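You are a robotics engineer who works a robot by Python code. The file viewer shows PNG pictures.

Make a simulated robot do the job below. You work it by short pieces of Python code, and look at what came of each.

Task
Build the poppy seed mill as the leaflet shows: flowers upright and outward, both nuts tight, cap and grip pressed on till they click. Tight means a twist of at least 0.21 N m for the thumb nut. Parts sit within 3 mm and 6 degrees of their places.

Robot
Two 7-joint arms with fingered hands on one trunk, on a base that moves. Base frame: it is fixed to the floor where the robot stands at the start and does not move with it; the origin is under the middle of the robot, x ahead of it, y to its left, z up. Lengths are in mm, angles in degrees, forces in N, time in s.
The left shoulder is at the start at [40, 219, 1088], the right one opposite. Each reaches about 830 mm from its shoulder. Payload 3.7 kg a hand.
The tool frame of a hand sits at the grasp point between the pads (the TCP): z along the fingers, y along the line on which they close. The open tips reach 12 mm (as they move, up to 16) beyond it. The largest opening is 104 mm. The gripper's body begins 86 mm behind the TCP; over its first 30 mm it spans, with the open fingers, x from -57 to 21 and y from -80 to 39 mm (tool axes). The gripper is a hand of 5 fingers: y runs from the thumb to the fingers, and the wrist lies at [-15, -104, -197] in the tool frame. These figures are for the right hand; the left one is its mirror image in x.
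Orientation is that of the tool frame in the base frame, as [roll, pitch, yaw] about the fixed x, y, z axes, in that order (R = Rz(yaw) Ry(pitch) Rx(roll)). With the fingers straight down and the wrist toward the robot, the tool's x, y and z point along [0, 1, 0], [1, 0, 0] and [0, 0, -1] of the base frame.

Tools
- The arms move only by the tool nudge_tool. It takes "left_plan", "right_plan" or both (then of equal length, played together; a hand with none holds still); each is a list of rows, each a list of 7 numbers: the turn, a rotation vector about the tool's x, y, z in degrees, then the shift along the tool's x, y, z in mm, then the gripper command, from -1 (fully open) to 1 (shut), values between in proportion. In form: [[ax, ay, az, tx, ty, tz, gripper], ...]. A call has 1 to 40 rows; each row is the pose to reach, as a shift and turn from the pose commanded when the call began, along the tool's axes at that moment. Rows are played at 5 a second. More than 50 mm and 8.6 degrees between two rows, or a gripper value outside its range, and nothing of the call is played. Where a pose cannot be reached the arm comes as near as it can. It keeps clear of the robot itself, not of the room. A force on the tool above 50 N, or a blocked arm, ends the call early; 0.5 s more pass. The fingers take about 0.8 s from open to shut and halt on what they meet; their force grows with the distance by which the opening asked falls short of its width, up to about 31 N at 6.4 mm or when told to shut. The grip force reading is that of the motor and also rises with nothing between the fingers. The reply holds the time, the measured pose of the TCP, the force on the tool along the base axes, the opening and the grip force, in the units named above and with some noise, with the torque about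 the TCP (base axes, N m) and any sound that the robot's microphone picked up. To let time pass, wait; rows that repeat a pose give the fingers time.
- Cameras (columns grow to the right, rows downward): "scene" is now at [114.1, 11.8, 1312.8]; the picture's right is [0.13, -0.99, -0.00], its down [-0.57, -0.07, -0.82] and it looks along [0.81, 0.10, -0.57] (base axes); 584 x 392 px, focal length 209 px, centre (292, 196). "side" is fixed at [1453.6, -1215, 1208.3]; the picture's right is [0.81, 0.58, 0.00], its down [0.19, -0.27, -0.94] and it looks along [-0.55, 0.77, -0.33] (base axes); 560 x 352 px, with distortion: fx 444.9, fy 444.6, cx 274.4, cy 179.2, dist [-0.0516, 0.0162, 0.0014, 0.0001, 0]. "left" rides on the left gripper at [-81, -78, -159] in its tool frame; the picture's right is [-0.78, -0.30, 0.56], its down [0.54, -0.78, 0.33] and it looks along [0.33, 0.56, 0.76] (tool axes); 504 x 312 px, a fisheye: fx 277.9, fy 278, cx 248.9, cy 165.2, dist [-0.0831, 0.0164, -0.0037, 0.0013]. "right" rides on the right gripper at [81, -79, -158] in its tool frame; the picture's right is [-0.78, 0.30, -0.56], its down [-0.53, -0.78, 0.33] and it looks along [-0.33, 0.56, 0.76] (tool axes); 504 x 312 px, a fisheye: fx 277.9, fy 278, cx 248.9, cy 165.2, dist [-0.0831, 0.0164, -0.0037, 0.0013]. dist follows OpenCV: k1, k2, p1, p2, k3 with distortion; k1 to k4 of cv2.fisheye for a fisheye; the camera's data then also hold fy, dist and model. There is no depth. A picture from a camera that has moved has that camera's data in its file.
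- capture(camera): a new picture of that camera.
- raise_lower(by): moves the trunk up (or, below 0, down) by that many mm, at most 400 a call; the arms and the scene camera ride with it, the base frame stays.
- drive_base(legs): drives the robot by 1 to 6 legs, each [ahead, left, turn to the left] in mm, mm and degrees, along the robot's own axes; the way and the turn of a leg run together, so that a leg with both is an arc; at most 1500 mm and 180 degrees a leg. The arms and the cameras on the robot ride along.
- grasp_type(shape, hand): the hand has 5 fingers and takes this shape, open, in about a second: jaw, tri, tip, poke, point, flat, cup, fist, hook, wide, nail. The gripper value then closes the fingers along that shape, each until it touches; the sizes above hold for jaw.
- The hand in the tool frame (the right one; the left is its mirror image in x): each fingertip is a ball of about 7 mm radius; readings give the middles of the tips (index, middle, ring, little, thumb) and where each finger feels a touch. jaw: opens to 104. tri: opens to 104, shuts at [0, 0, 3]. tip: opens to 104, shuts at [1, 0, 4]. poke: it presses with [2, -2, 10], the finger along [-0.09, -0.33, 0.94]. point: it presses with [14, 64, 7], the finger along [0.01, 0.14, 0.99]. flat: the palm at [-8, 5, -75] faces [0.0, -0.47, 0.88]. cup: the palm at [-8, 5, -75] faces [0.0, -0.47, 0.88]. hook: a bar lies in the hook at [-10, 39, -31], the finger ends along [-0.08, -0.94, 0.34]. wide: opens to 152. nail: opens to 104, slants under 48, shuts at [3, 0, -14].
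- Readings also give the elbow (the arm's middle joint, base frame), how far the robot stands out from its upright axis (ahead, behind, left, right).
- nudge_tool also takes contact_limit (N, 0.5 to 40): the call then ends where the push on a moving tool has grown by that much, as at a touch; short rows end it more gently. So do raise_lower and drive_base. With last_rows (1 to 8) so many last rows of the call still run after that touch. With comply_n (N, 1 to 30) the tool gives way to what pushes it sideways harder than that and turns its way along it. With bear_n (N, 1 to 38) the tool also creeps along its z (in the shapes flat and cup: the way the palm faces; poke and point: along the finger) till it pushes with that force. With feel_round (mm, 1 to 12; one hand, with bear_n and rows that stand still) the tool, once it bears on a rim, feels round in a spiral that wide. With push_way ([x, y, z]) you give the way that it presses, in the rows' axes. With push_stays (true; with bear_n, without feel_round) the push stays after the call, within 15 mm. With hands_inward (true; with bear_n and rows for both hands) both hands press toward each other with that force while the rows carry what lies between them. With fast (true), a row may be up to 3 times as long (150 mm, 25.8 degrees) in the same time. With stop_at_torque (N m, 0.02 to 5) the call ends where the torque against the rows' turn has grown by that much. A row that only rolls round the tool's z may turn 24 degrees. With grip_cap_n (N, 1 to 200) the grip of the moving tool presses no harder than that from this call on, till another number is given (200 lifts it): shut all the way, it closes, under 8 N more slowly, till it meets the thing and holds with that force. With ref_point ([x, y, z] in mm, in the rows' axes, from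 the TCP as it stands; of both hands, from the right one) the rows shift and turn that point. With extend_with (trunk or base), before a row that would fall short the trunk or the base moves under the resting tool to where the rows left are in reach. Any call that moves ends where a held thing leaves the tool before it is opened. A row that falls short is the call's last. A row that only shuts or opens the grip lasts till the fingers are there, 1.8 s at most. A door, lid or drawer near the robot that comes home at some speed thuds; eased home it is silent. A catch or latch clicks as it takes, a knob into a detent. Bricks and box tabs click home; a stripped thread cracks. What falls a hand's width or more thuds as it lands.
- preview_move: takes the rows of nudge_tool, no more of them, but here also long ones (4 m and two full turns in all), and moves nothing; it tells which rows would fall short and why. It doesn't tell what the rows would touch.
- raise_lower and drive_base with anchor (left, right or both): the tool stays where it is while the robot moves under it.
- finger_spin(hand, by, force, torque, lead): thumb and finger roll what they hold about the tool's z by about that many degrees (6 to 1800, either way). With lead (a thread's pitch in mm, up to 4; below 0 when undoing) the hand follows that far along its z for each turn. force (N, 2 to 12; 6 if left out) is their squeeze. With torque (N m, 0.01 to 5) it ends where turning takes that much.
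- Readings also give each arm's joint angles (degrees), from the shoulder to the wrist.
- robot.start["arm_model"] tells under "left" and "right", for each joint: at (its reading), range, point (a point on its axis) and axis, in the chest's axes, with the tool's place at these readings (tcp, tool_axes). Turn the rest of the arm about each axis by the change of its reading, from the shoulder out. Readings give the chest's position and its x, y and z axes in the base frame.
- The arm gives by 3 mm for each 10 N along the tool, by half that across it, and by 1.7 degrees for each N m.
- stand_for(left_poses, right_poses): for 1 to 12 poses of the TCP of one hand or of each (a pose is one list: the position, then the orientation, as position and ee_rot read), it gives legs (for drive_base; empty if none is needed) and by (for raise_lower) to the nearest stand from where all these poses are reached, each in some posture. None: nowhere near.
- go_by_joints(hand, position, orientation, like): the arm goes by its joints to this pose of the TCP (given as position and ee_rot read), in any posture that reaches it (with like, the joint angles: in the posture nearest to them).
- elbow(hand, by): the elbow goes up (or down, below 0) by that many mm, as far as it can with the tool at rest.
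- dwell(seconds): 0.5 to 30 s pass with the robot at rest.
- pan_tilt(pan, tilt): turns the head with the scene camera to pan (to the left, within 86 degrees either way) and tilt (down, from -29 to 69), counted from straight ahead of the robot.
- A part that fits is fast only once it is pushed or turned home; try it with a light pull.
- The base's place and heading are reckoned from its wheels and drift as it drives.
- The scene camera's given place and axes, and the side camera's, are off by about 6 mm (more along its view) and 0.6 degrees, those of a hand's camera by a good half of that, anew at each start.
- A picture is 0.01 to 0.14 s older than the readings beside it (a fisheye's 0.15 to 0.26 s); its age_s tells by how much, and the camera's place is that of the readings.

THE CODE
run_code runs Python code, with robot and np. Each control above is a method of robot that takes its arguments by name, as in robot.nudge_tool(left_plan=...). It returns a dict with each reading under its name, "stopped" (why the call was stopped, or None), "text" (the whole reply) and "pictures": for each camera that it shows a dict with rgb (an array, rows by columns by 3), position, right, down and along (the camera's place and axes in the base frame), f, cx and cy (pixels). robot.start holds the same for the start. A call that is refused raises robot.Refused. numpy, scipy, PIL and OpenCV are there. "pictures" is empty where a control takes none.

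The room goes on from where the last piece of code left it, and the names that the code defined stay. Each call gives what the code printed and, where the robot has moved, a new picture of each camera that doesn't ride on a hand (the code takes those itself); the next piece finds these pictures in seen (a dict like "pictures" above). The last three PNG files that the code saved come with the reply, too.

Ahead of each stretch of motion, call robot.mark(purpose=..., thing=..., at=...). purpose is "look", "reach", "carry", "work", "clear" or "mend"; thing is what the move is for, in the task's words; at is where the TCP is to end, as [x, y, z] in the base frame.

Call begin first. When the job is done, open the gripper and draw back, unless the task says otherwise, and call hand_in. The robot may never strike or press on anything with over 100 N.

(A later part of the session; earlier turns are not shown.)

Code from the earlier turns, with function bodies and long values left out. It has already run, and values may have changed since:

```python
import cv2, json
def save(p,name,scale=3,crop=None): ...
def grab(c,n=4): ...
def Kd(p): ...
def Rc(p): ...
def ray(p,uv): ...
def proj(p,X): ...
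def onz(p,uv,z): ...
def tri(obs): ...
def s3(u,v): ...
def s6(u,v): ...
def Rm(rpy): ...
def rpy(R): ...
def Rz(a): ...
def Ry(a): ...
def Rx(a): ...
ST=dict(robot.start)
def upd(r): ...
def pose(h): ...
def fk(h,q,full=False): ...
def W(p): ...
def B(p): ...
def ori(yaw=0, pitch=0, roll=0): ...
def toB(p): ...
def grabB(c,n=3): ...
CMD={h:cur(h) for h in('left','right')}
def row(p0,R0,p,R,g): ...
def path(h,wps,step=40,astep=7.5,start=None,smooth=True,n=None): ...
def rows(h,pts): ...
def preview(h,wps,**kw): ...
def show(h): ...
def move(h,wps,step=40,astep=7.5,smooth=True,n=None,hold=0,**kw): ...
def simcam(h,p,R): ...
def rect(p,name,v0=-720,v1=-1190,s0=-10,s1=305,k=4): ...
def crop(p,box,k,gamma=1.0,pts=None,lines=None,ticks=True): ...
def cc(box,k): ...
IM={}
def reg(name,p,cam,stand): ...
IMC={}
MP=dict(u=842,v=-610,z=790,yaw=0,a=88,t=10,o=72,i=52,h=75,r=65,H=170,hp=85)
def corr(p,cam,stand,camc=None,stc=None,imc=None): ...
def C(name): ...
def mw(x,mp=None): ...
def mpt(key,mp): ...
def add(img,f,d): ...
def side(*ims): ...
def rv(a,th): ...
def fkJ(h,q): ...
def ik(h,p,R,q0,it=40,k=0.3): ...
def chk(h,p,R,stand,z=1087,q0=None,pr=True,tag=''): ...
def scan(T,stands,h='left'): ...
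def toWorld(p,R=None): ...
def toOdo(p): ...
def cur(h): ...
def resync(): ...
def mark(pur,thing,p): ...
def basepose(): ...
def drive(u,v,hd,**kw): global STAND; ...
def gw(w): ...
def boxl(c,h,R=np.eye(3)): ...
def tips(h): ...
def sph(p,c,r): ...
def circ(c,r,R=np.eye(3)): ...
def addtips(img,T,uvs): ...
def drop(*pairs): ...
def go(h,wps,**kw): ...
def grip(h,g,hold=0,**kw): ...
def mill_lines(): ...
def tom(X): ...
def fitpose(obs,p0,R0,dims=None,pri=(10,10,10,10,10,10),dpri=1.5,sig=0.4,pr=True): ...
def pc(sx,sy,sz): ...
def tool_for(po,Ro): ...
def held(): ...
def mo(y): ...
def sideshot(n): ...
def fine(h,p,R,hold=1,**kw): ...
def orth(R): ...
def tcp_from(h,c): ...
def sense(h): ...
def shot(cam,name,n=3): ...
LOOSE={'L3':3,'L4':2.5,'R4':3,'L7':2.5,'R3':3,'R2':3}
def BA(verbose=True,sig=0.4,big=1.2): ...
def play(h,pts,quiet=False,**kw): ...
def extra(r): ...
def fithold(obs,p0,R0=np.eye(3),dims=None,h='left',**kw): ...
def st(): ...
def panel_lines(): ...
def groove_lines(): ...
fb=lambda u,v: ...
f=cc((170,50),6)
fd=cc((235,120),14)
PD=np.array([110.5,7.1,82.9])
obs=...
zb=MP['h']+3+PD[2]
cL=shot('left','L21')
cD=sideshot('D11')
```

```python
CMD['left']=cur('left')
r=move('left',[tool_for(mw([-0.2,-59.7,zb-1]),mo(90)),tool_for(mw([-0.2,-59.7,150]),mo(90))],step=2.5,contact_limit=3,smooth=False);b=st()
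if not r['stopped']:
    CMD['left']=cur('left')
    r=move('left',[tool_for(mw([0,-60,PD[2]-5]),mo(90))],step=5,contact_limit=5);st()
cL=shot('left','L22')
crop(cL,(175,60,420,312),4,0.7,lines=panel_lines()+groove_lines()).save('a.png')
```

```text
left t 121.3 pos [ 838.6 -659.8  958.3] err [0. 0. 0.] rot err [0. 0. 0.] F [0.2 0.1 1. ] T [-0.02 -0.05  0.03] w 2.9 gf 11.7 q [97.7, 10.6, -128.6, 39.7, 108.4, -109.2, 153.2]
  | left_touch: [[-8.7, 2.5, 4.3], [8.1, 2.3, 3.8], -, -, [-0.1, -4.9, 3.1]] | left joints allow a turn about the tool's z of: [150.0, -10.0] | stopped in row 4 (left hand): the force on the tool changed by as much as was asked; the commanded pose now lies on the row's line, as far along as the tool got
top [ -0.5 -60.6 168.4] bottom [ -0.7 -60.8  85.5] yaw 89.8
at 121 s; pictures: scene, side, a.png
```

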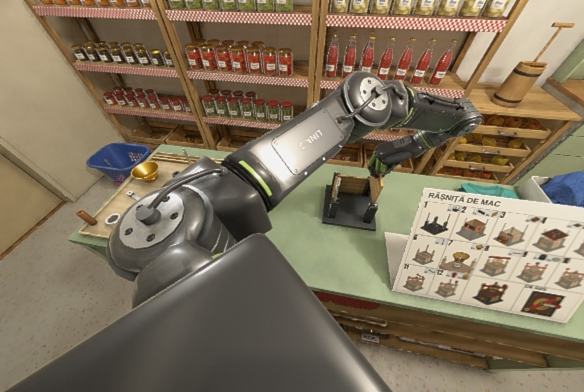

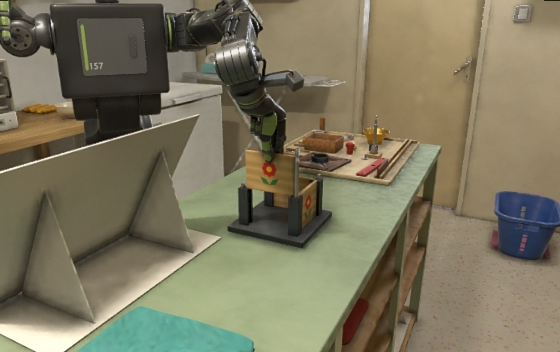

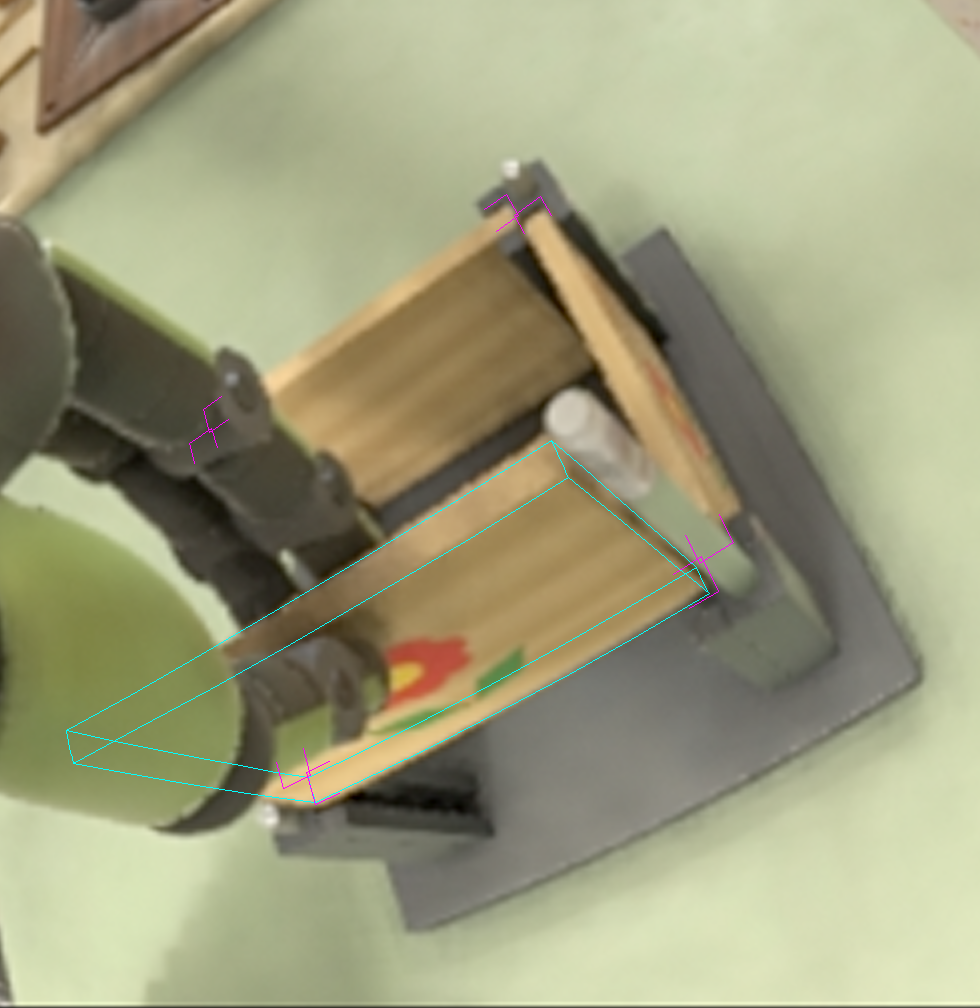

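```python
CMD['left']=cur('left')
move('left',[tool_for(mw([0.1,-59.3,170]),mo(90))],n=1,hold=1);b=st()
e=np.array([0-b[0],-59.5-b[1],0])*0.8
r=move('left',[tool_for(mw(np.array([0.1,-59.3,169])+e),mo(90)),tool_for(mw(np.array([0.1,-59.3,150])+e),mo(90))],step=2.5,contact_limit=3,smooth=False);b=st()
if not r['stopped']:
    CMD['left']=cur('left')
    r=move('left',[tool_for(mw([0,-60,PD[2]-5]),mo(90))],step=5,contact_limit=5);st()
cL=shot('left','L22')
crop(cL,(175,60,420,312),4,0.7,lines=panel_lines()+groove_lines()).save('a.png')
```

```text
left t 121.8 pos [ 839.6 -656.4  960.3] err [0.4 2.  0.4] rot err [-0.2  0.2 -0. ] F [ 1.   0.3 -1.2] T [ 0.01  0.04 -0.01] w 2.9 gf 11.4 q [98.1, 11.1, -128.6, 40.5, 108.4, -109.2, 153.5]
  | left_touch: [[-8.5, 2.9, 4.3], [8.9, 3.0, 4.1], -, -, [0.4, -4.9, 2.7]] | left joints allow a turn about the tool's z of: [150.0, -20.0]
top [  0.5 -57.2 170.4] bottom [  0.2 -57.5  87.5] yaw 89.7
left t 123.0 pos [ 839.  -660.2  958.3] err [0. 0. 0.] rot err [0. 0. 0.] F [ 0.7  0.3 -0.7] T [-0.02  0.   -0.01] w 2.4 gf 12.3 q [97.6, 10.6, -128.4, 39.3, 108.2, -109.4, 153.1]
  | left_touch: [[-9.0, 3.7, 4.5], [7.6, 3.2, 4.1], -, -, [0.9, -5.2, 3.1]] | left joints allow a turn about the tool's z of: [150.0, -10.0] | stopped in row 3 (left hand): the force on the tool changed by as much as was asked; the commanded pose now lies on the row's line, as far along as the tool got
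top [ -0.  -61.1 168.4] bottom [ -0.3 -61.2  85.5] yaw 89.8
at 123 s; pictures: scene, side, a.png
```

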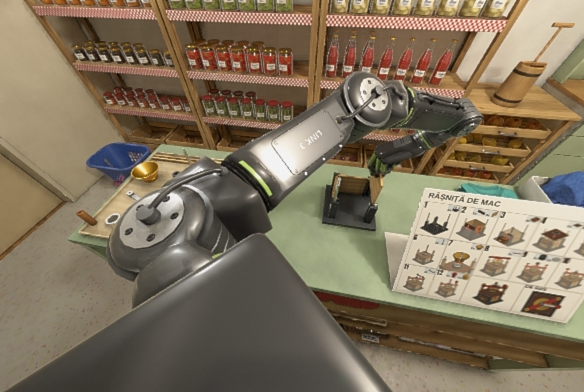

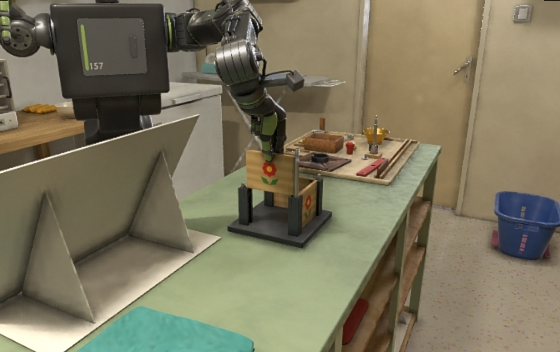

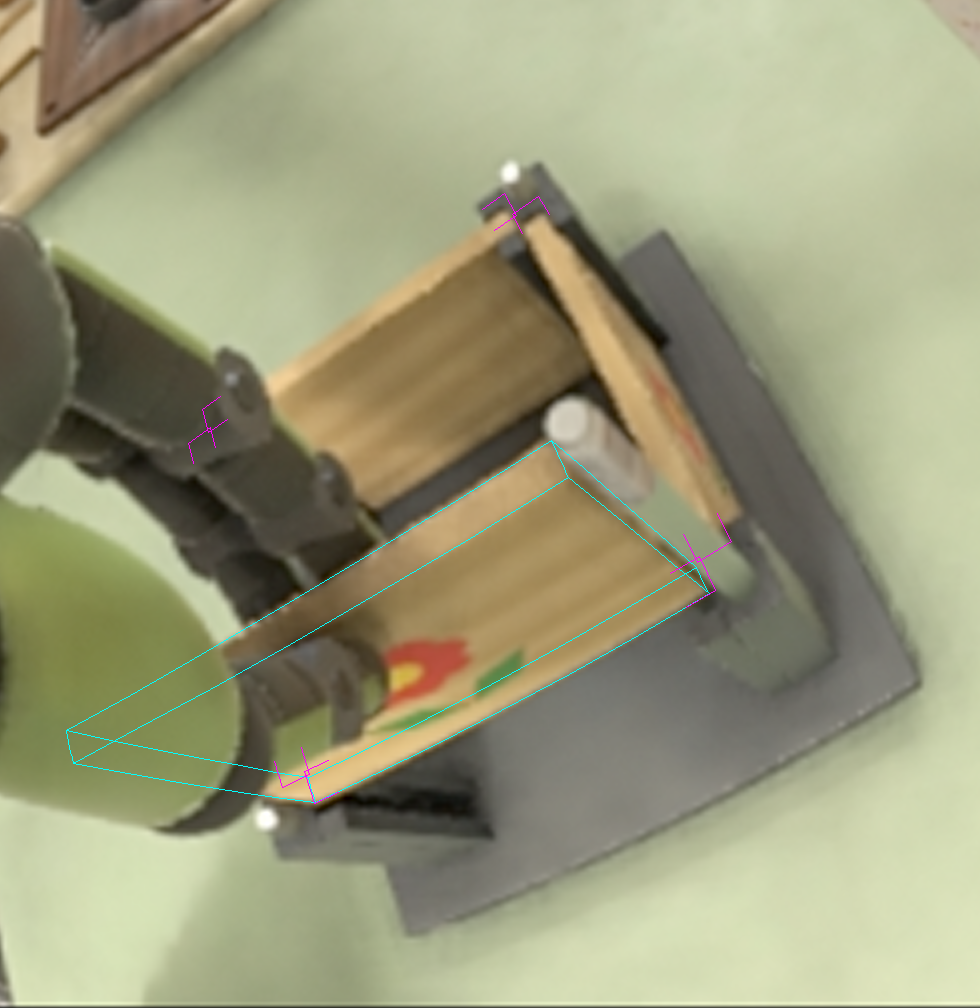

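```python
CMD['left']=cur('left')
move('left',[tool_for(mw([0,-60,171]),mo(90))],n=3,hold=0);b=st()
for i in range(3):
    r=upd(robot.dwell(seconds=0.5));sense('left');print(r['t'],end=' ');st()
```

```text
left t 123.8 pos [ 840.7 -657.2  960.5] err [ 1.6  2.  -0.4] rot err [-0.  -0.4  0. ] F [ 0.5  0.5 -0.7] T [ 0.02 -0.02  0.04] w 2.4 gf 11.9 q [97.9, 10.9, -128.4, 40.2, 108.0, -109.3, 153.7]
  | left_touch: [[-8.9, 3.4, 3.9], [8.3, 2.8, 3.3], -, -, [-0.2, -5.7, 2.9]] | left joints allow a turn about the tool's z of: [150.0, -10.0]
top [  1.5 -58.  170.6] bottom [  2.1 -58.1  87.7] yaw 89.8
124.3 top [  1.6 -58.  170.6] bottom [  2.2 -58.1  87.7] yaw 89.8
124.8 top [  1.5 -58.1 170.5] bottom [  2.  -58.1  87.6] yaw 89.8
125.3 top [  1.5 -58.1 170.5] bottom [  2.1 -58.1  87.6] yaw 89.8
at 125 s; pictures: scene, side
```

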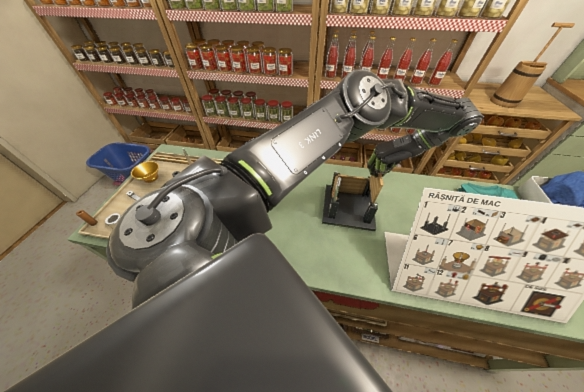

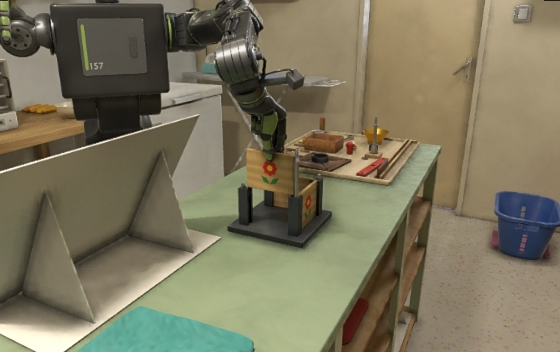

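```python
def rel(h,d,rot=None,g=None,n=1,quiet=True,**kw):
    CMD[h]=cur(h);p,R=CMD[h];R2=R if rot is None else rot
    return play(h,path(h,[(p+np.array(d,float),R2,g)],n=n),quiet=quiet,**kw)
_extra=extra
def extra(r):
    ls=[l[:200] for l in r['text'].split('\n') if ('stop' in l or 'sound' in l or 'short' in l or 'heard' in l or 'click' in l or 'felt' in l or 'roll' in l)]
    if VERB: _extra(r)
    elif ls: print('  |',' | '.join(ls))
VERB=False
def bot():
    po,Ro=held();return tom(po+Ro@[0,0,PD[2]])
rel('left',[-1.0,0.4,-1.6],n=2);b=st()
e=np.array([0-b[0],-59.6-b[1],0])*0.7
r=rel('left',e+[0,0,-1.0],n=1);b=st()
if abs(b[0])<1 and abs(b[1]+59.7)<0.8:
    r=rel('left',[0,0.3,-16],n=7,contact_limit=3,quiet=False);st()
    if not r['stopped']:
        CMD['left']=cur('left')
        r=move('left',[tool_for(mw([0,-60,PD[2]-5]),mo(90))],step=5,contact_limit=5);st()
cL=shot('left','L22')
crop(cL,(175,60,420,312),4,0.7,lines=panel_lines()+groove_lines()).save('a.png')
```

```text
top [ -1.2 -58.7 168.9] bottom [ -0.8 -58.7  86. ] yaw 89.7
top [  0.  -58.2 168.5] bottom [  0.5 -58.2  85.6] yaw 89.9
at 126 s; pictures: scene, side, a.png
```

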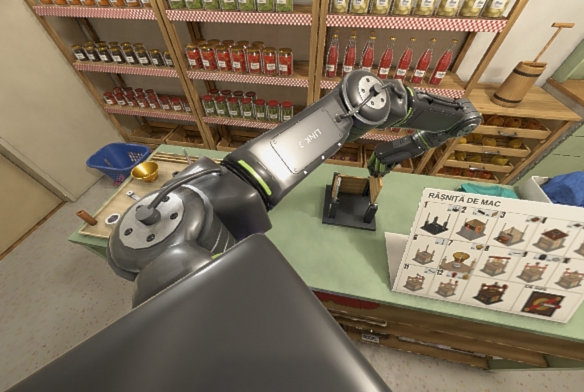

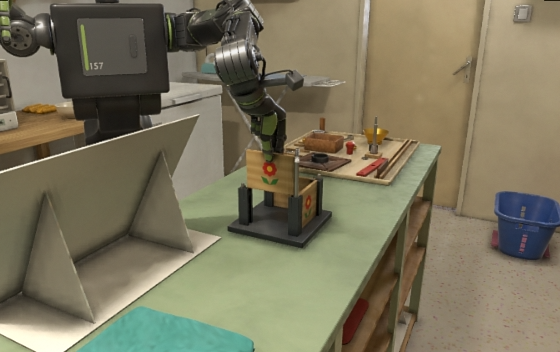

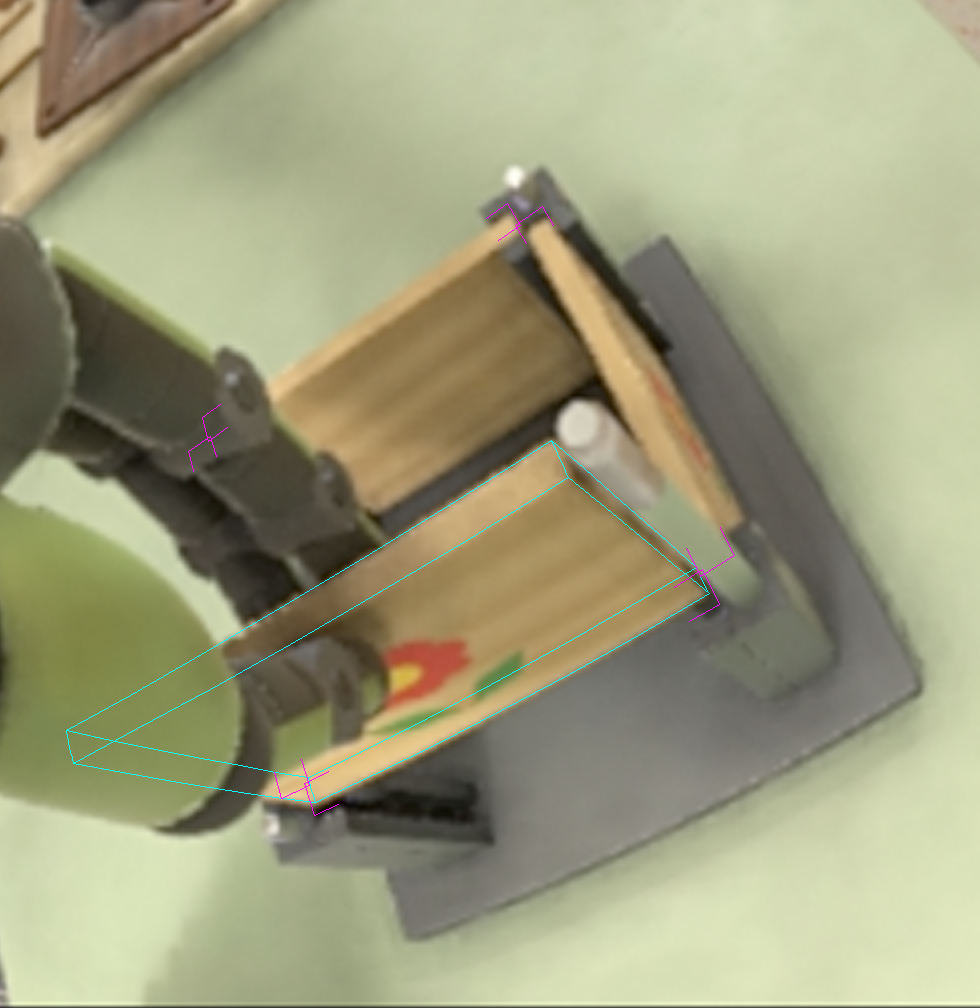

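```python
CMD['left']=cur('left');p,R=CMD['left']
r=play('left',[(p+d,R,1) for d in np.array([[-0.2,-0.4,-0.2],[-0.3,-0.8,-0.5],[-0.3,-1.1,-1.0],[-0.3,-1.2,-1.8],[-0.3,-1.2,-3],[-0.3,-1.0,-6],[-0.3,-0.8,-10],[-0.3,-0.8,-15]])],contact_limit=4);st()
if not r['stopped']:
    CMD['left']=cur('left')
    r=move('left',[tool_for(mw([0,-60,PD[2]-5]),mo(90))],step=5,contact_limit=5);st()
cL=shot('left','L22')
crop(cL,(175,60,420,312),4,0.7,lines=panel_lines()+groove_lines()).save('a.png')
```

```text
left t 128.0 pos [ 839.2 -659.3  957.9] err [0. 0. 0.] rot err [0. 0. 0.] F [0.4 0.1 1. ] T [-0.   -0.01  0.04] w 2.5 gf 11.4 q [97.6, 10.6, -128.2, 39.8, 107.8, -109.3, 153.6]
  | stopped in row 5 (left hand): the force on the tool changed by as much as was asked; the commanded pose now lies on the row's line, as far along as the tool got
top [ 1.000e-01 -6.010e+01  1.679e+02] bottom [  0.5 -60.   85. ] yaw 89.7
at 128 s; pictures: scene, side, a.png
```

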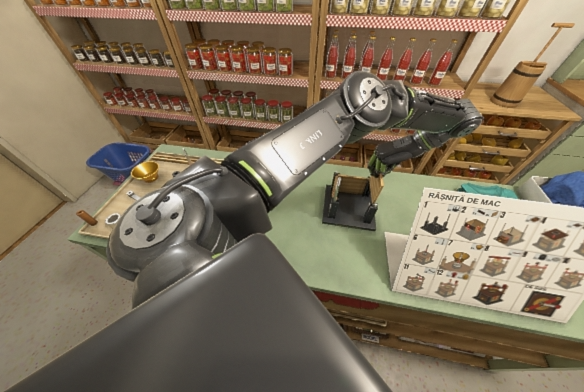

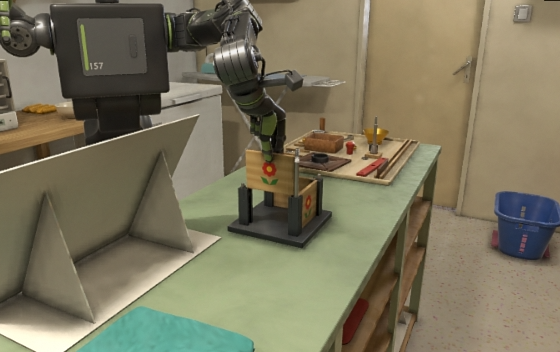

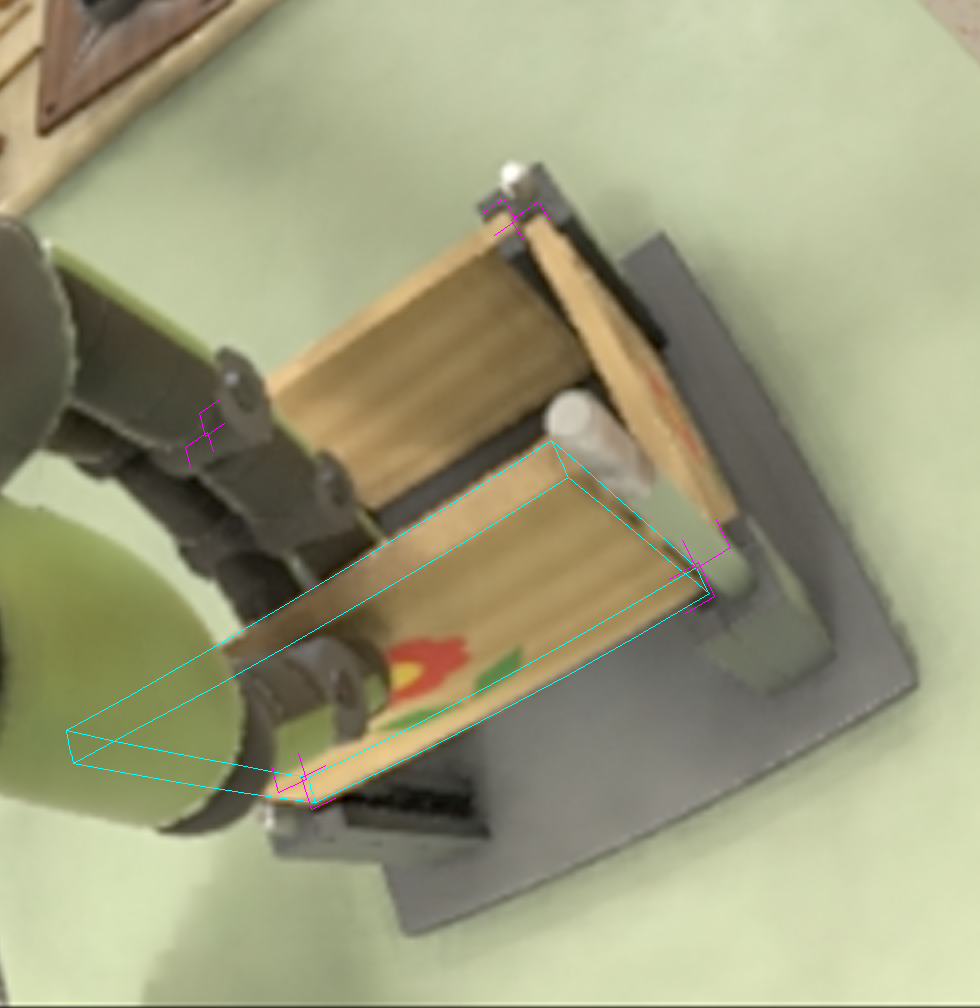

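```python
r=upd(robot.dwell(seconds=0.5));print(r['left_mean force'] if 'left_mean force' in r else r['text'])
cL=shot('left','L22',6);cD=sideshot('D12');st()
side(crop(cL,(232,240,302,290),14,0.5),crop(cL,(325,185,390,240),14,0.5)).save('a.png')
crop(cD,(235,170,315,210),20,.55).save('b.png')
```

```text
[0.0, 0.3, 0.95]
top [ -0.2 -60.6 168. ] bottom [  0.2 -60.5  85.1] yaw 89.7
at 128 s; pictures: scene, side, a.png, b.png
```

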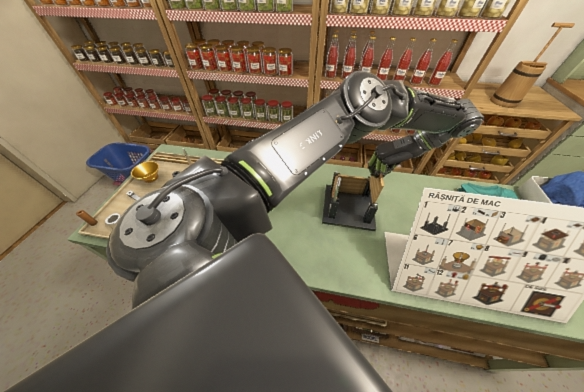

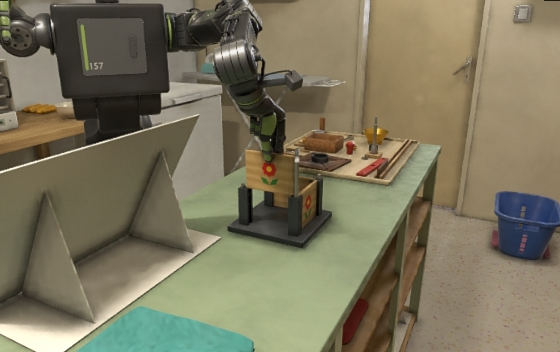

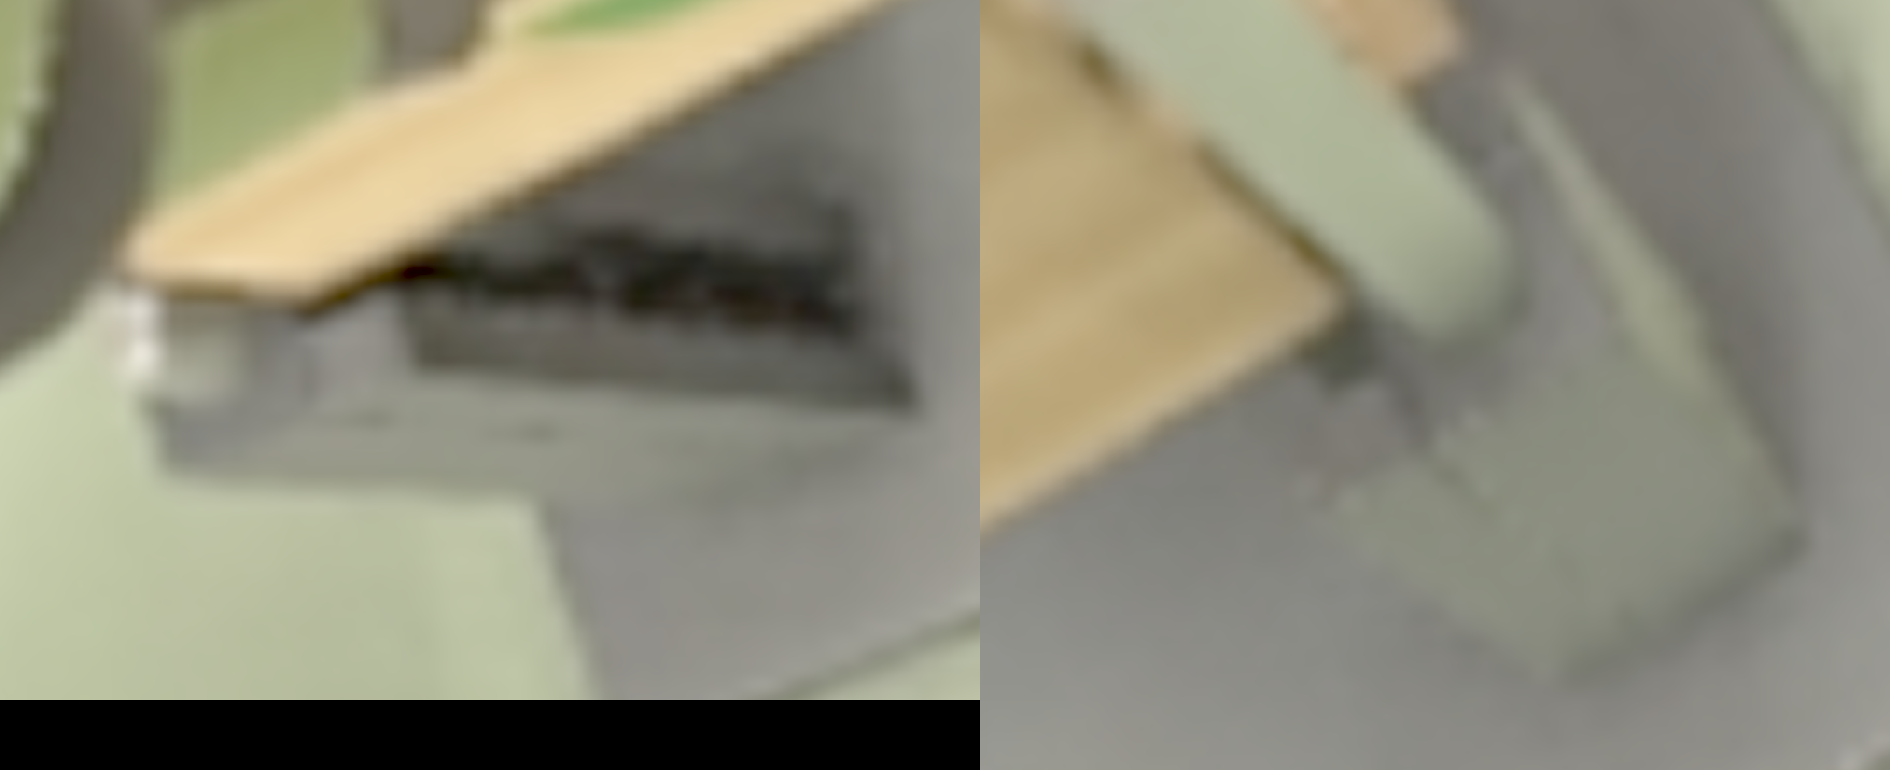

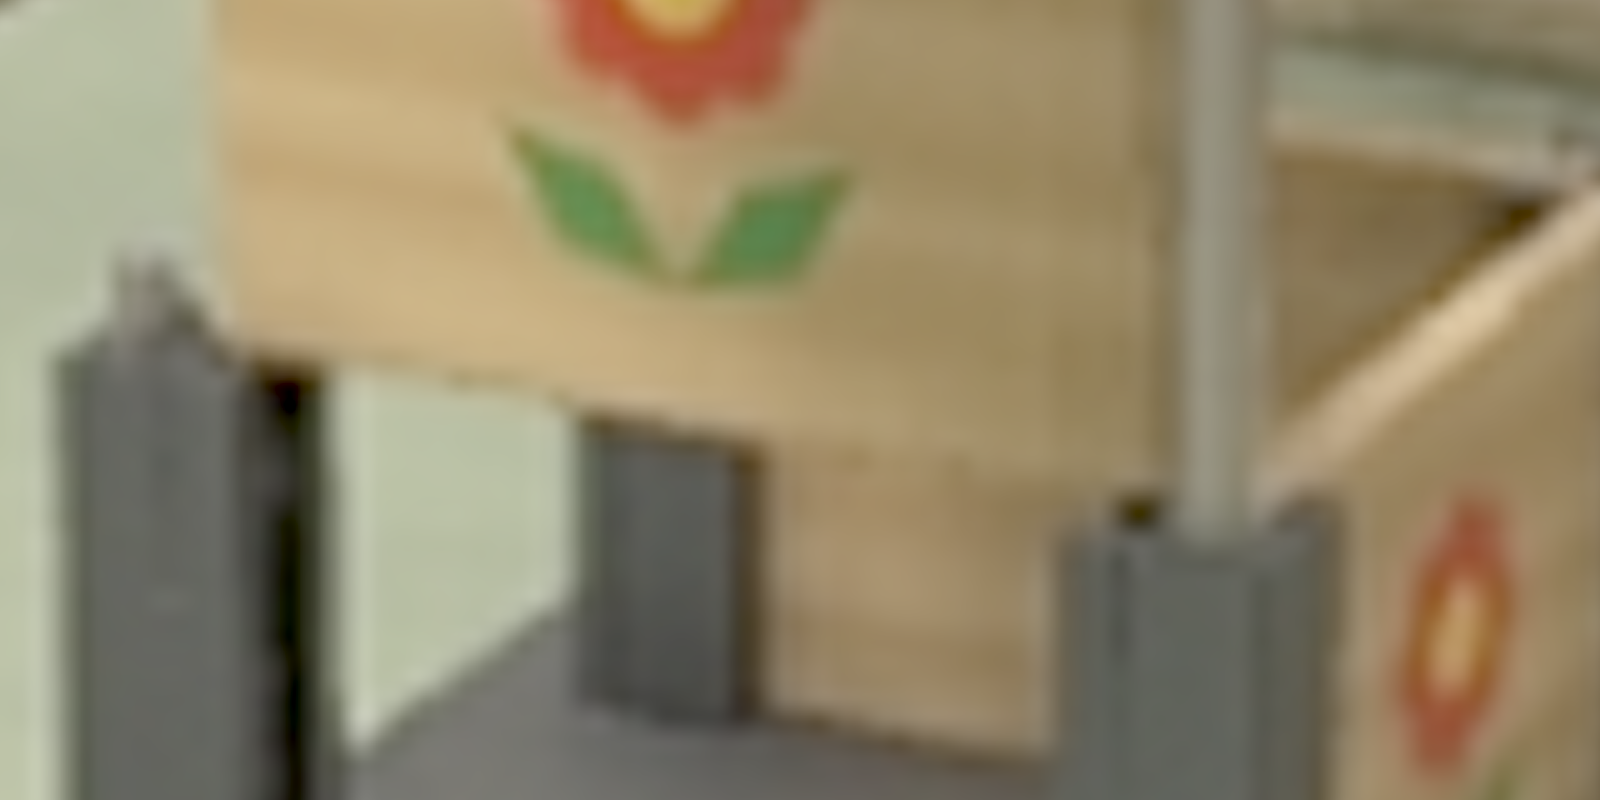

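```python
fa=cc((232,240),14);fb=lambda u,v:(325+(u-980)/14,185+v/14)
zt=MP['z']+MP['h']
print('corners',tom(onz(cL,[fa(318,300),fb(1345,300)],zt)).round(1))
print('grooves',tom(onz(cL,[fa(400,287),fb(1335,385),fb(1380,365)],zt)).round(1))
print('posts',tom(onz(cL,[fa(418,372),fa(165,468),fb(1315,505),fb(1625,345)],zt)).round(1))
print('bottoms',tom(onz(cL,[fa(920,410),fb(1560,685),fb(1810,540)],MP['z'])).round(1))
crop(cL,(215,150,400,295),8,0.6,lines=panel_lines()+mill_lines()+groove_lines()).save('a.png')
```

```text
corners [[-54.5 -65.2  84.7]
 [ 55.2 -61.6  84.7]]
grooves [[-47.6 -66.9  84.7]
 [ 52.3 -66.2  84.7]
 [ 55.4 -66.6  84.7]]
posts [[-48.3 -73.4  84.7]
 [-71.2 -72.4  84.7]
 [ 47.9 -72.6  84.7]
 [ 70.1 -74.   84.7]]
bottoms [[-49.5 -72.4   0. ]
 [ 46.7 -72.3   0. ]
 [ 71.  -72.6   0. ]]
at 128 s; pictures: a.png
```

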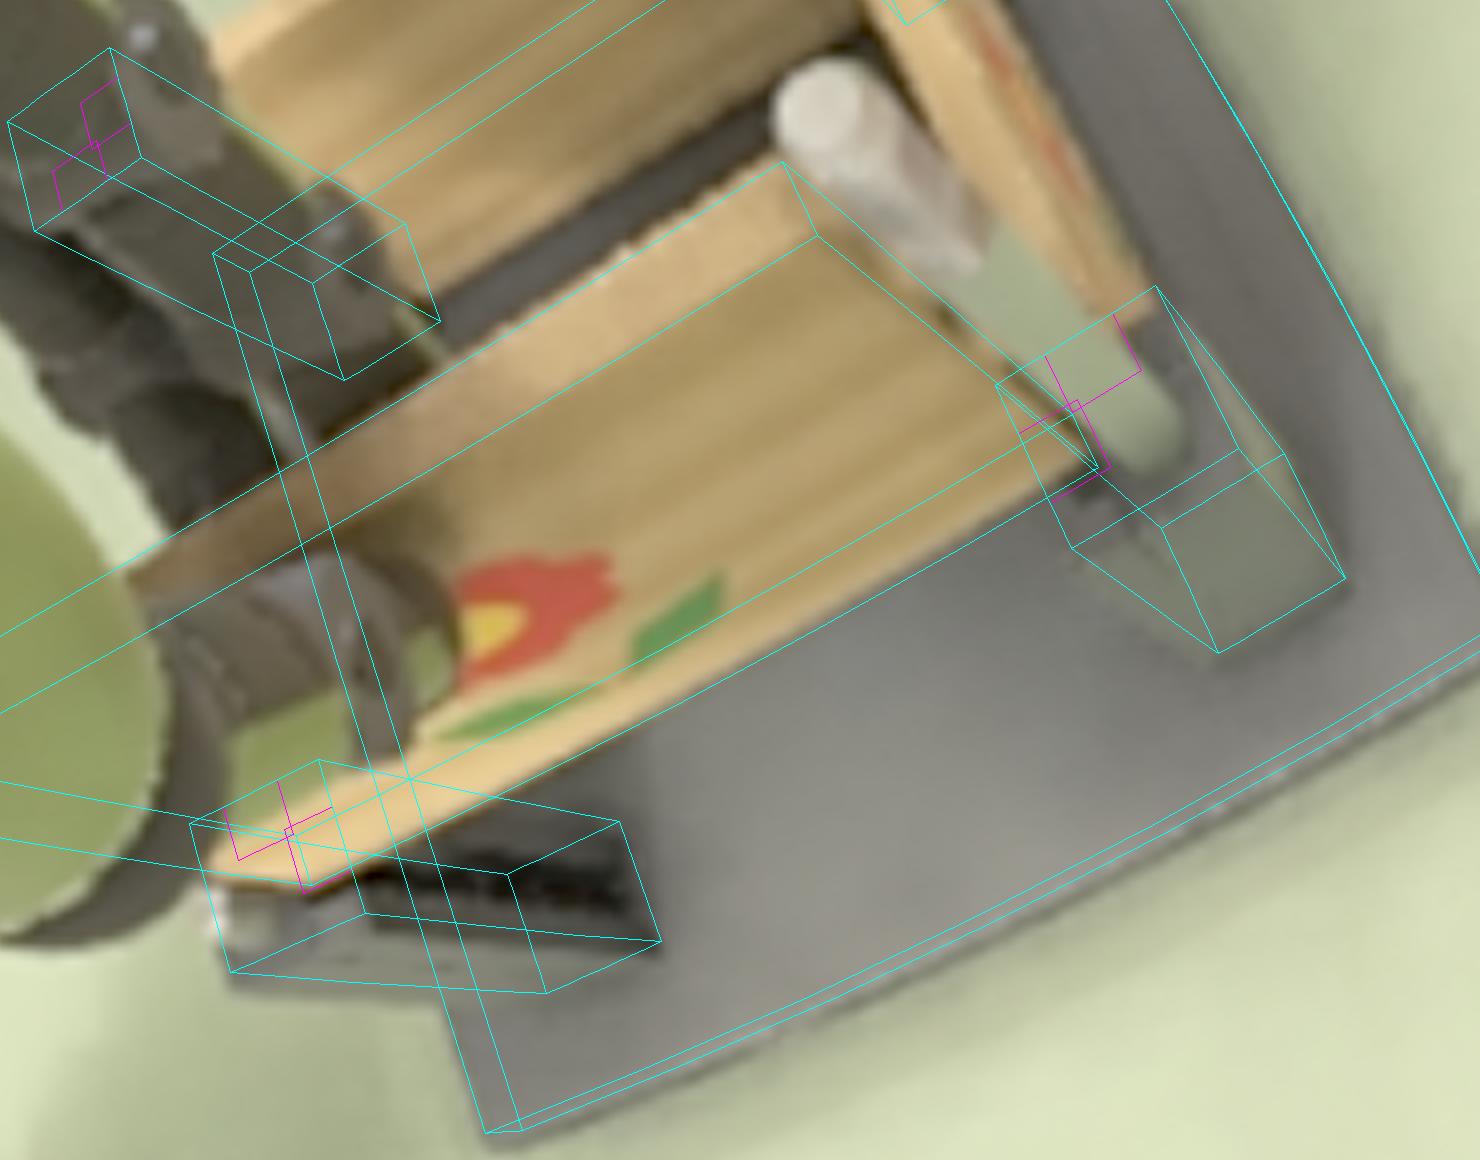

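```python
def shift(a,b,box):
    x0,y0,x1,y1=box
    A=cv2.cvtColor(IM[a]['p']['rgb'],cv2.COLOR_RGB2GRAY).astype(np.float32);Bm=cv2.cvtColor(IM[b]['p']['rgb'],cv2.COLOR_RGB2GRAY).astype(np.float32)
    w=np.float32([[1,0,x0],[0,1,y0]])
    try: _,w=cv2.findTransformECC(A[y0:y1,x0:x1],Bm,w,cv2.MOTION_TRANSLATION,(3,60,1e-5),None,3)
    except Exception as e: return None
    return (w[:,2]-[x0,y0]).round(2)
for n in['D3','D5','D9','D10','D11','D12']:
    print(n,[shift('D',n,b) for b in[(222,220,240,238),(292,236,312,252),(324,205,340,222),(370,170,400,190)]])
print(ST['robot x, y, heading'],ST['chest position'],ST['chest axes'])
crop(C('L21'),(215,150,400,295),6,0.6,lines=mill_lines()).save('a.png')
```

```text
D3 [array([-0.05, -0.01]), array([0.08, 0.04]), array([-0.51, -0.39]), array([-0.  ,  0.14])]
D5 [array([-0.  , -0.02]), array([0.03, 0.  ]), array([-0.02,  0.47]), array([ 0.12, -0.14])]
D9 [array([-0.02,  0.04]), array([0.12, 0.  ]), array([0.07, 0.36]), array([-0.05, -0.17])]
D10 [array([0.02, 0.02]), array([0.12, 0.08]), array([ 0.05, -0.16]), array([0.11, 0.08])]
D11 [array([0.01, 0.06]), array([0.13, 0.09]), array([-0.08, -0.2 ]), array([0.1 , 0.07])]
D12 [array([0.02, 0.04]), array([0.13, 0.07]), array([-0.06, -0.18]), array([0.1 , 0.06])]
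[326.0, -431.6, -31.9] [328.2, -433.9, 1196.5] [[0.8501, -0.5266, -0.0024], [0.5266, 0.8501, 0.0006], [0.0017, -0.0017, 1.0]]
at 128 s; pictures: a.png
```

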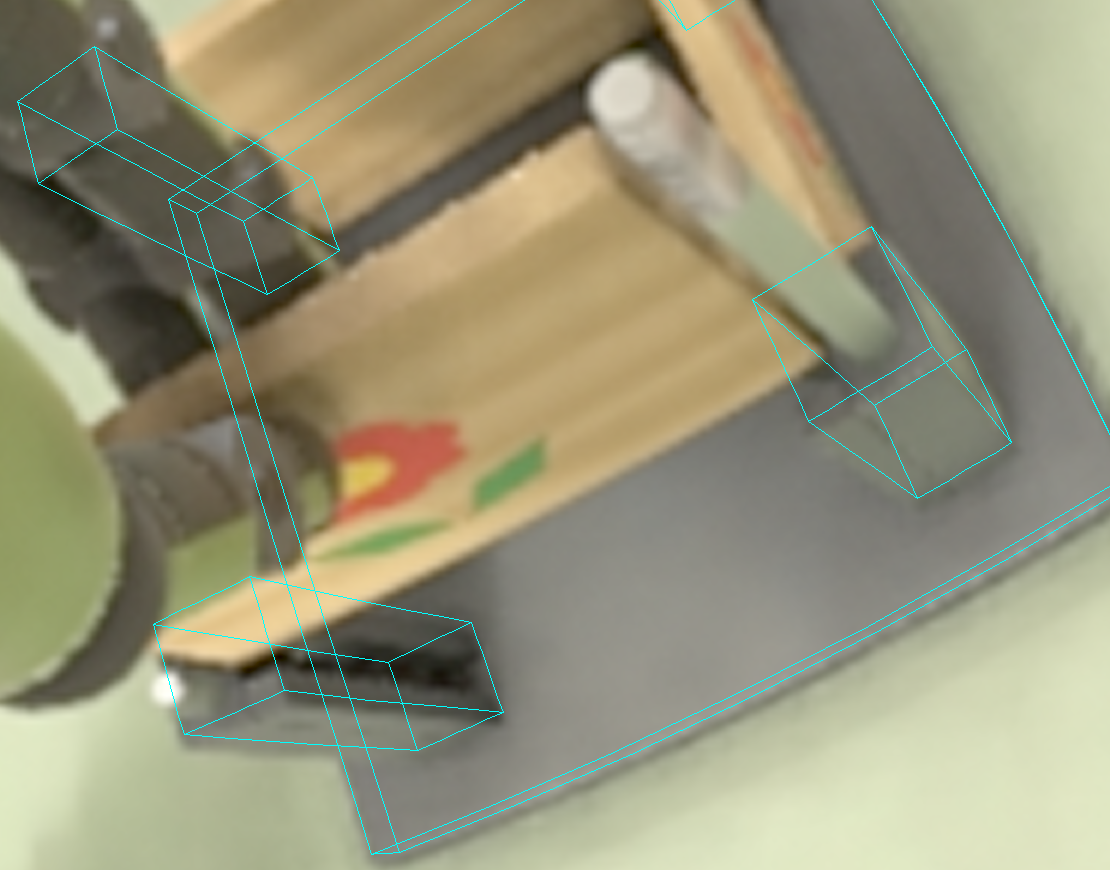

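```python
LOOSE['L20']=6;LOOSE['L10']=4
add('L22',fa,{'-i,-o,h':(418,372),'-o,-o,h':(165,468),'-i,-o,0':(920,410)})
add('L22',fb,{'i,-o,h':(1315,505),'o,-o,0':(1810,540),'i,-o,0':(1560,685)})
add('L22',cc((215,150),8),{'r,-r,H':(820,112),'-a,-a,0':(492,1140)})
BA();cL=C('L22');print(IMC['L20'].round(2),IMC['L22'].round(2))
zt=MP['z']+MP['h']
print('corners',tom(onz(cL,[fa(318,300),fb(1345,300)],zt)).round(1),'grooves',tom(onz(cL,[fa(400,287),fb(1335,385),fb(1380,365)],zt)).round(1));st()
def settle(h='left',t=0.5):
    r=upd(robot.dwell(seconds=t));sense(h);return r
CMD['left']=cur('left')
move('left',[tool_for(mw([0,-60.8,172.5]),mo(89.2))],n=3);settle();st()
cL=shot('left','L23',4)
crop(cL,(215,150,400,295),9,0.6,lines=groove_lines()).save('a.png')
```

```text
tips L19 [0.  0.2] tips L3 [0.2 0. ] tips L4 [0.4 0.2] tips L9b [-0.5 -0.1] 
rms {'D': 0.27, 'L0': 0.28, 'L1': 0.37, 'L10': 0.45, 'L12': 0.52, 'L15': 0.4, 'L17': 0.47, 'L19': 0.2, 'L2': 0.38, 'L20': 0.5, 'L22': 0.55, 'L3': 0.35, 'L4': 0.17, 'L6': 0.51, 'L8': 0.39, 'L9b': 0.17, 'R0': 0.19, 'R1': 0.37, 'R4': 0.44, 'S0': 0.28, 'S1': 0.33}
  big L22 i,-o,0 [ 1.4 -0.4]
MP {'u': 836.3, 'v': -600.1, 'z': 795.6, 'yaw': -0.2, 'a': 88.9, 't': 12.3, 'o': 70.5, 'i': 48.7, 'h': 84.7, 'r': 62.9, 'H': 186.1, 'hp': 95.4}
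cam {'left': [-0.15, -0.27, 0.12, -0.14, -0.24, 1.08]} st [-4.74  1.35 -0.56]
[ 0.11 -0.   -0.01  0.36  2.28 -1.24] [-0.01  0.    0.   -0.09 -0.11 -0.06]
corners [[-54.2 -63.   84.7]
 [ 55.5 -59.3  84.7]] grooves [[-47.4 -64.8  84.7]
 [ 52.6 -63.9  84.7]
 [ 55.8 -64.3  84.7]]
top [ 1.00e-01 -5.85e+01  1.68e+02] bottom [  0.5 -58.4  85.1] yaw 89.8
left t 129.5 pos [ 838.9 -659.6  961.1] err [-0.1  0.4 -1.2] rot err [-0.   0.2 -0.2] F [-0.4 -0.1  0.4] T [ 0.03 -0.05  0.01] w 2.5 gf 12.6 q [97.7, 10.2, -128.0, 39.2, 107.5, -109.8, 152.2]
top [ -0.  -60.3 171.1] bottom [ -0.3 -60.3  88.2] yaw 88.8
at 130 s; pictures: scene, side, a.png
```

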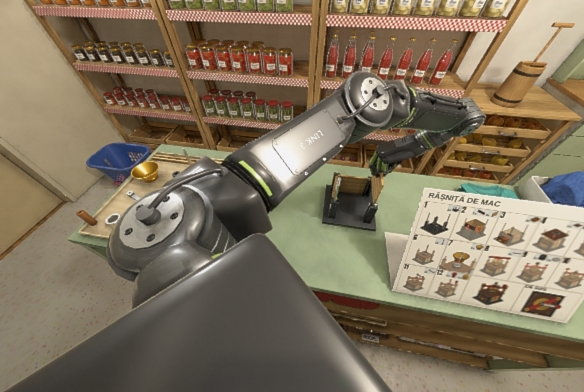

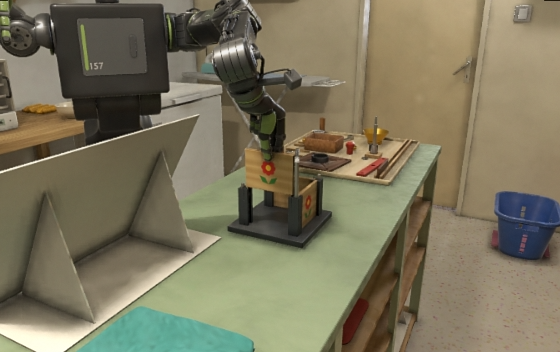

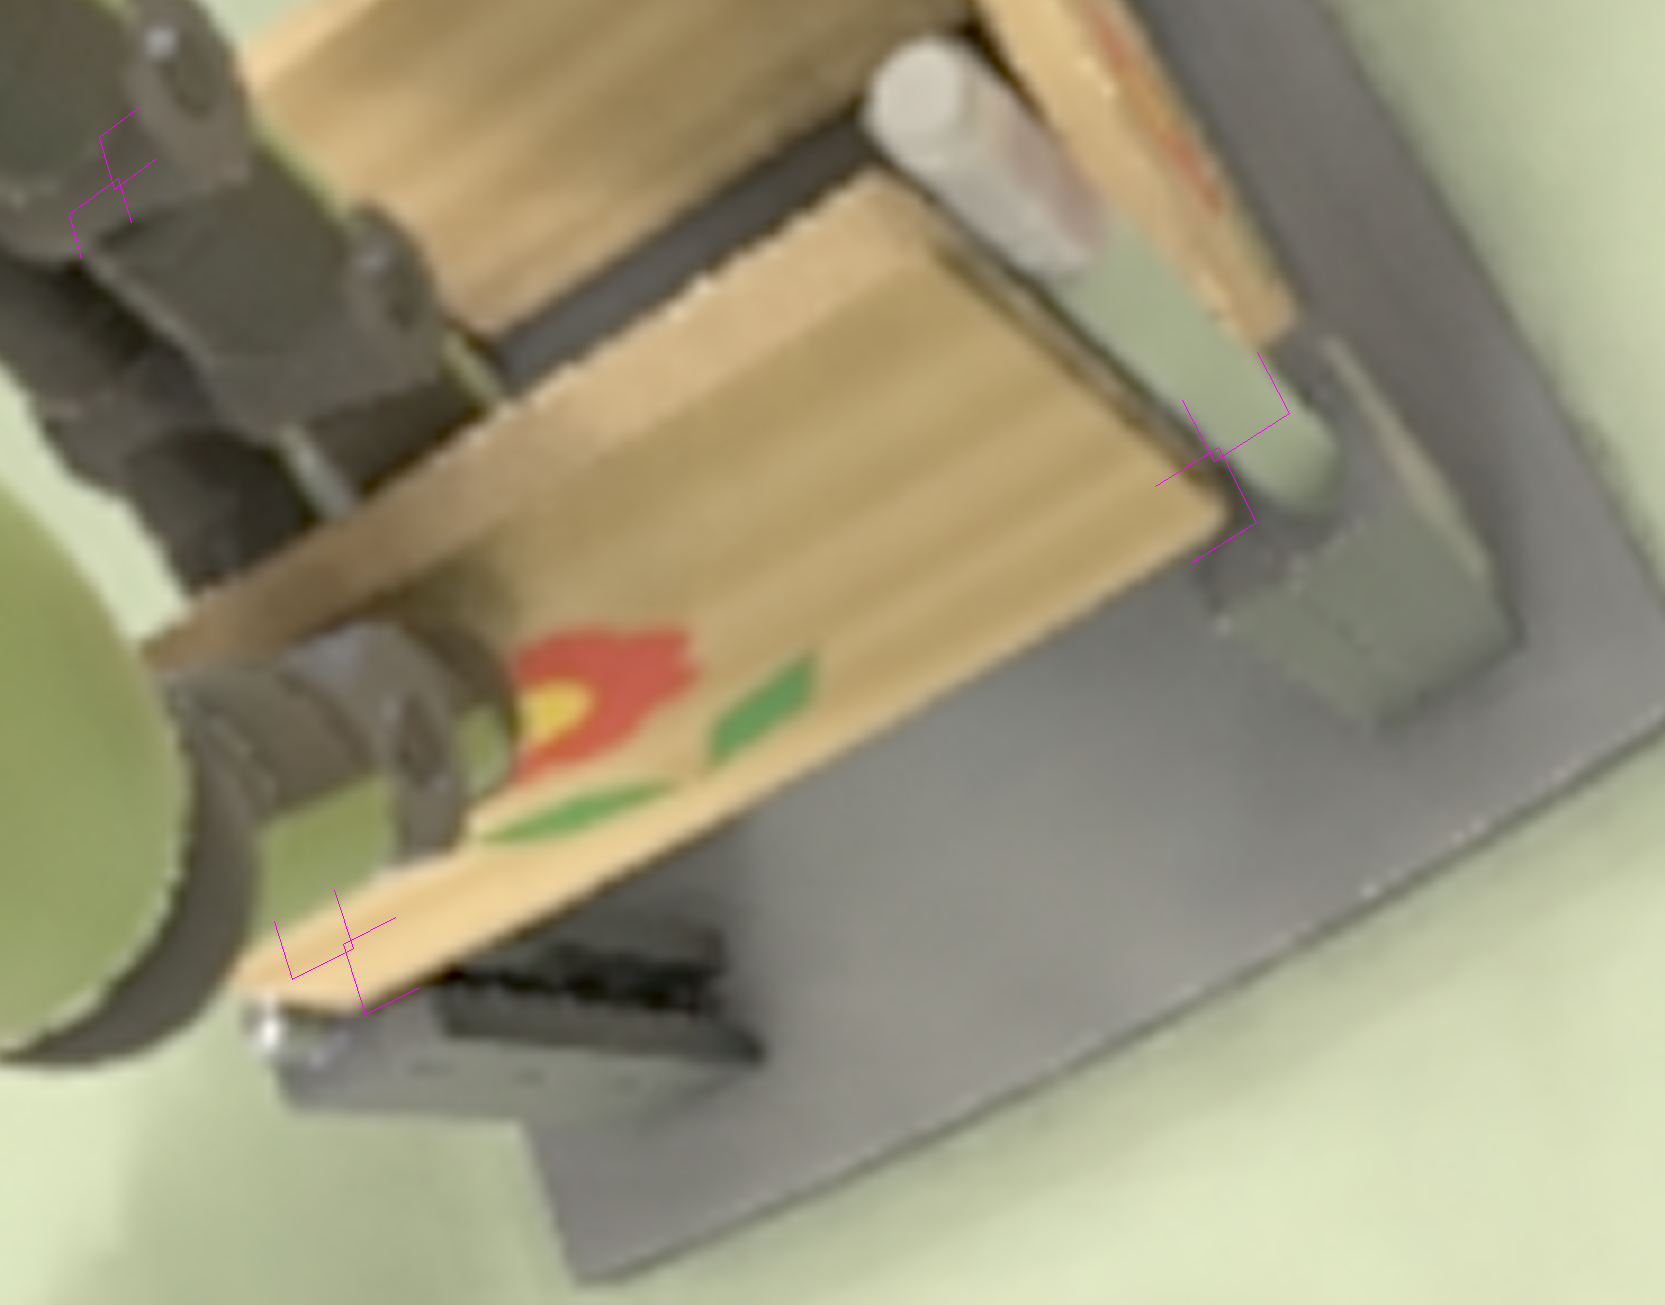

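```python
f=cc((215,150),9)
cs=tom(onz(cL,[f(352,1012),f(1230,515)],MP['z']+88.0));print(cs.round(1))
dv=-63.5-cs[:,1].mean();du=-cs[:,0].mean();da=np.degrees(np.arctan2(cs[1,1]-cs[0,1],110));print(du,dv,da)
CMD['left']=cur('left');p,R=CMD['left'];R2=Rz(-da)@R
d=np.array([du,dv+0.5,0])
r=play('left',[(p+d+[0,0,z],R2,1) for z in(-1,-2,-3,-4.5,-6,-9,-13,-18)],contact_limit=4);st()
if not r['stopped']:
    CMD['left']=cur('left')
    r=move('left',[(cur('left')[0]+[0,0,-76],R2)],step=5,contact_limit=5);st()
cL=shot('left','L24')
crop(cL,(175,60,420,312),4,0.7,lines=groove_lines()).save('a.png')
```

```text
[[-56.2 -64.7  88. ]
 [ 55.  -63.5  88. ]]
0.6173734801217066 0.5931144369160819 0.6125372808157646
left t 132.1 pos [ 839.  -659.   955.1] err [0. 0. 0.] rot err [0. 0. 0.] F [0.3 0.  0.9] T [-0.05  0.01  0.02] w 2.5 gf 12.2 q [97.1, 10.6, -127.7, 39.7, 106.8, -109.1, 152.2]
  | stopped in row 8 (left hand): the force on the tool changed by as much as was asked; the commanded pose now lies on the row's line, as far along as the tool got
top [  0.  -59.7 165.2] bottom [ -0.4 -59.6  82.3] yaw 88.3
at 132 s; pictures: scene, side, a.png
```

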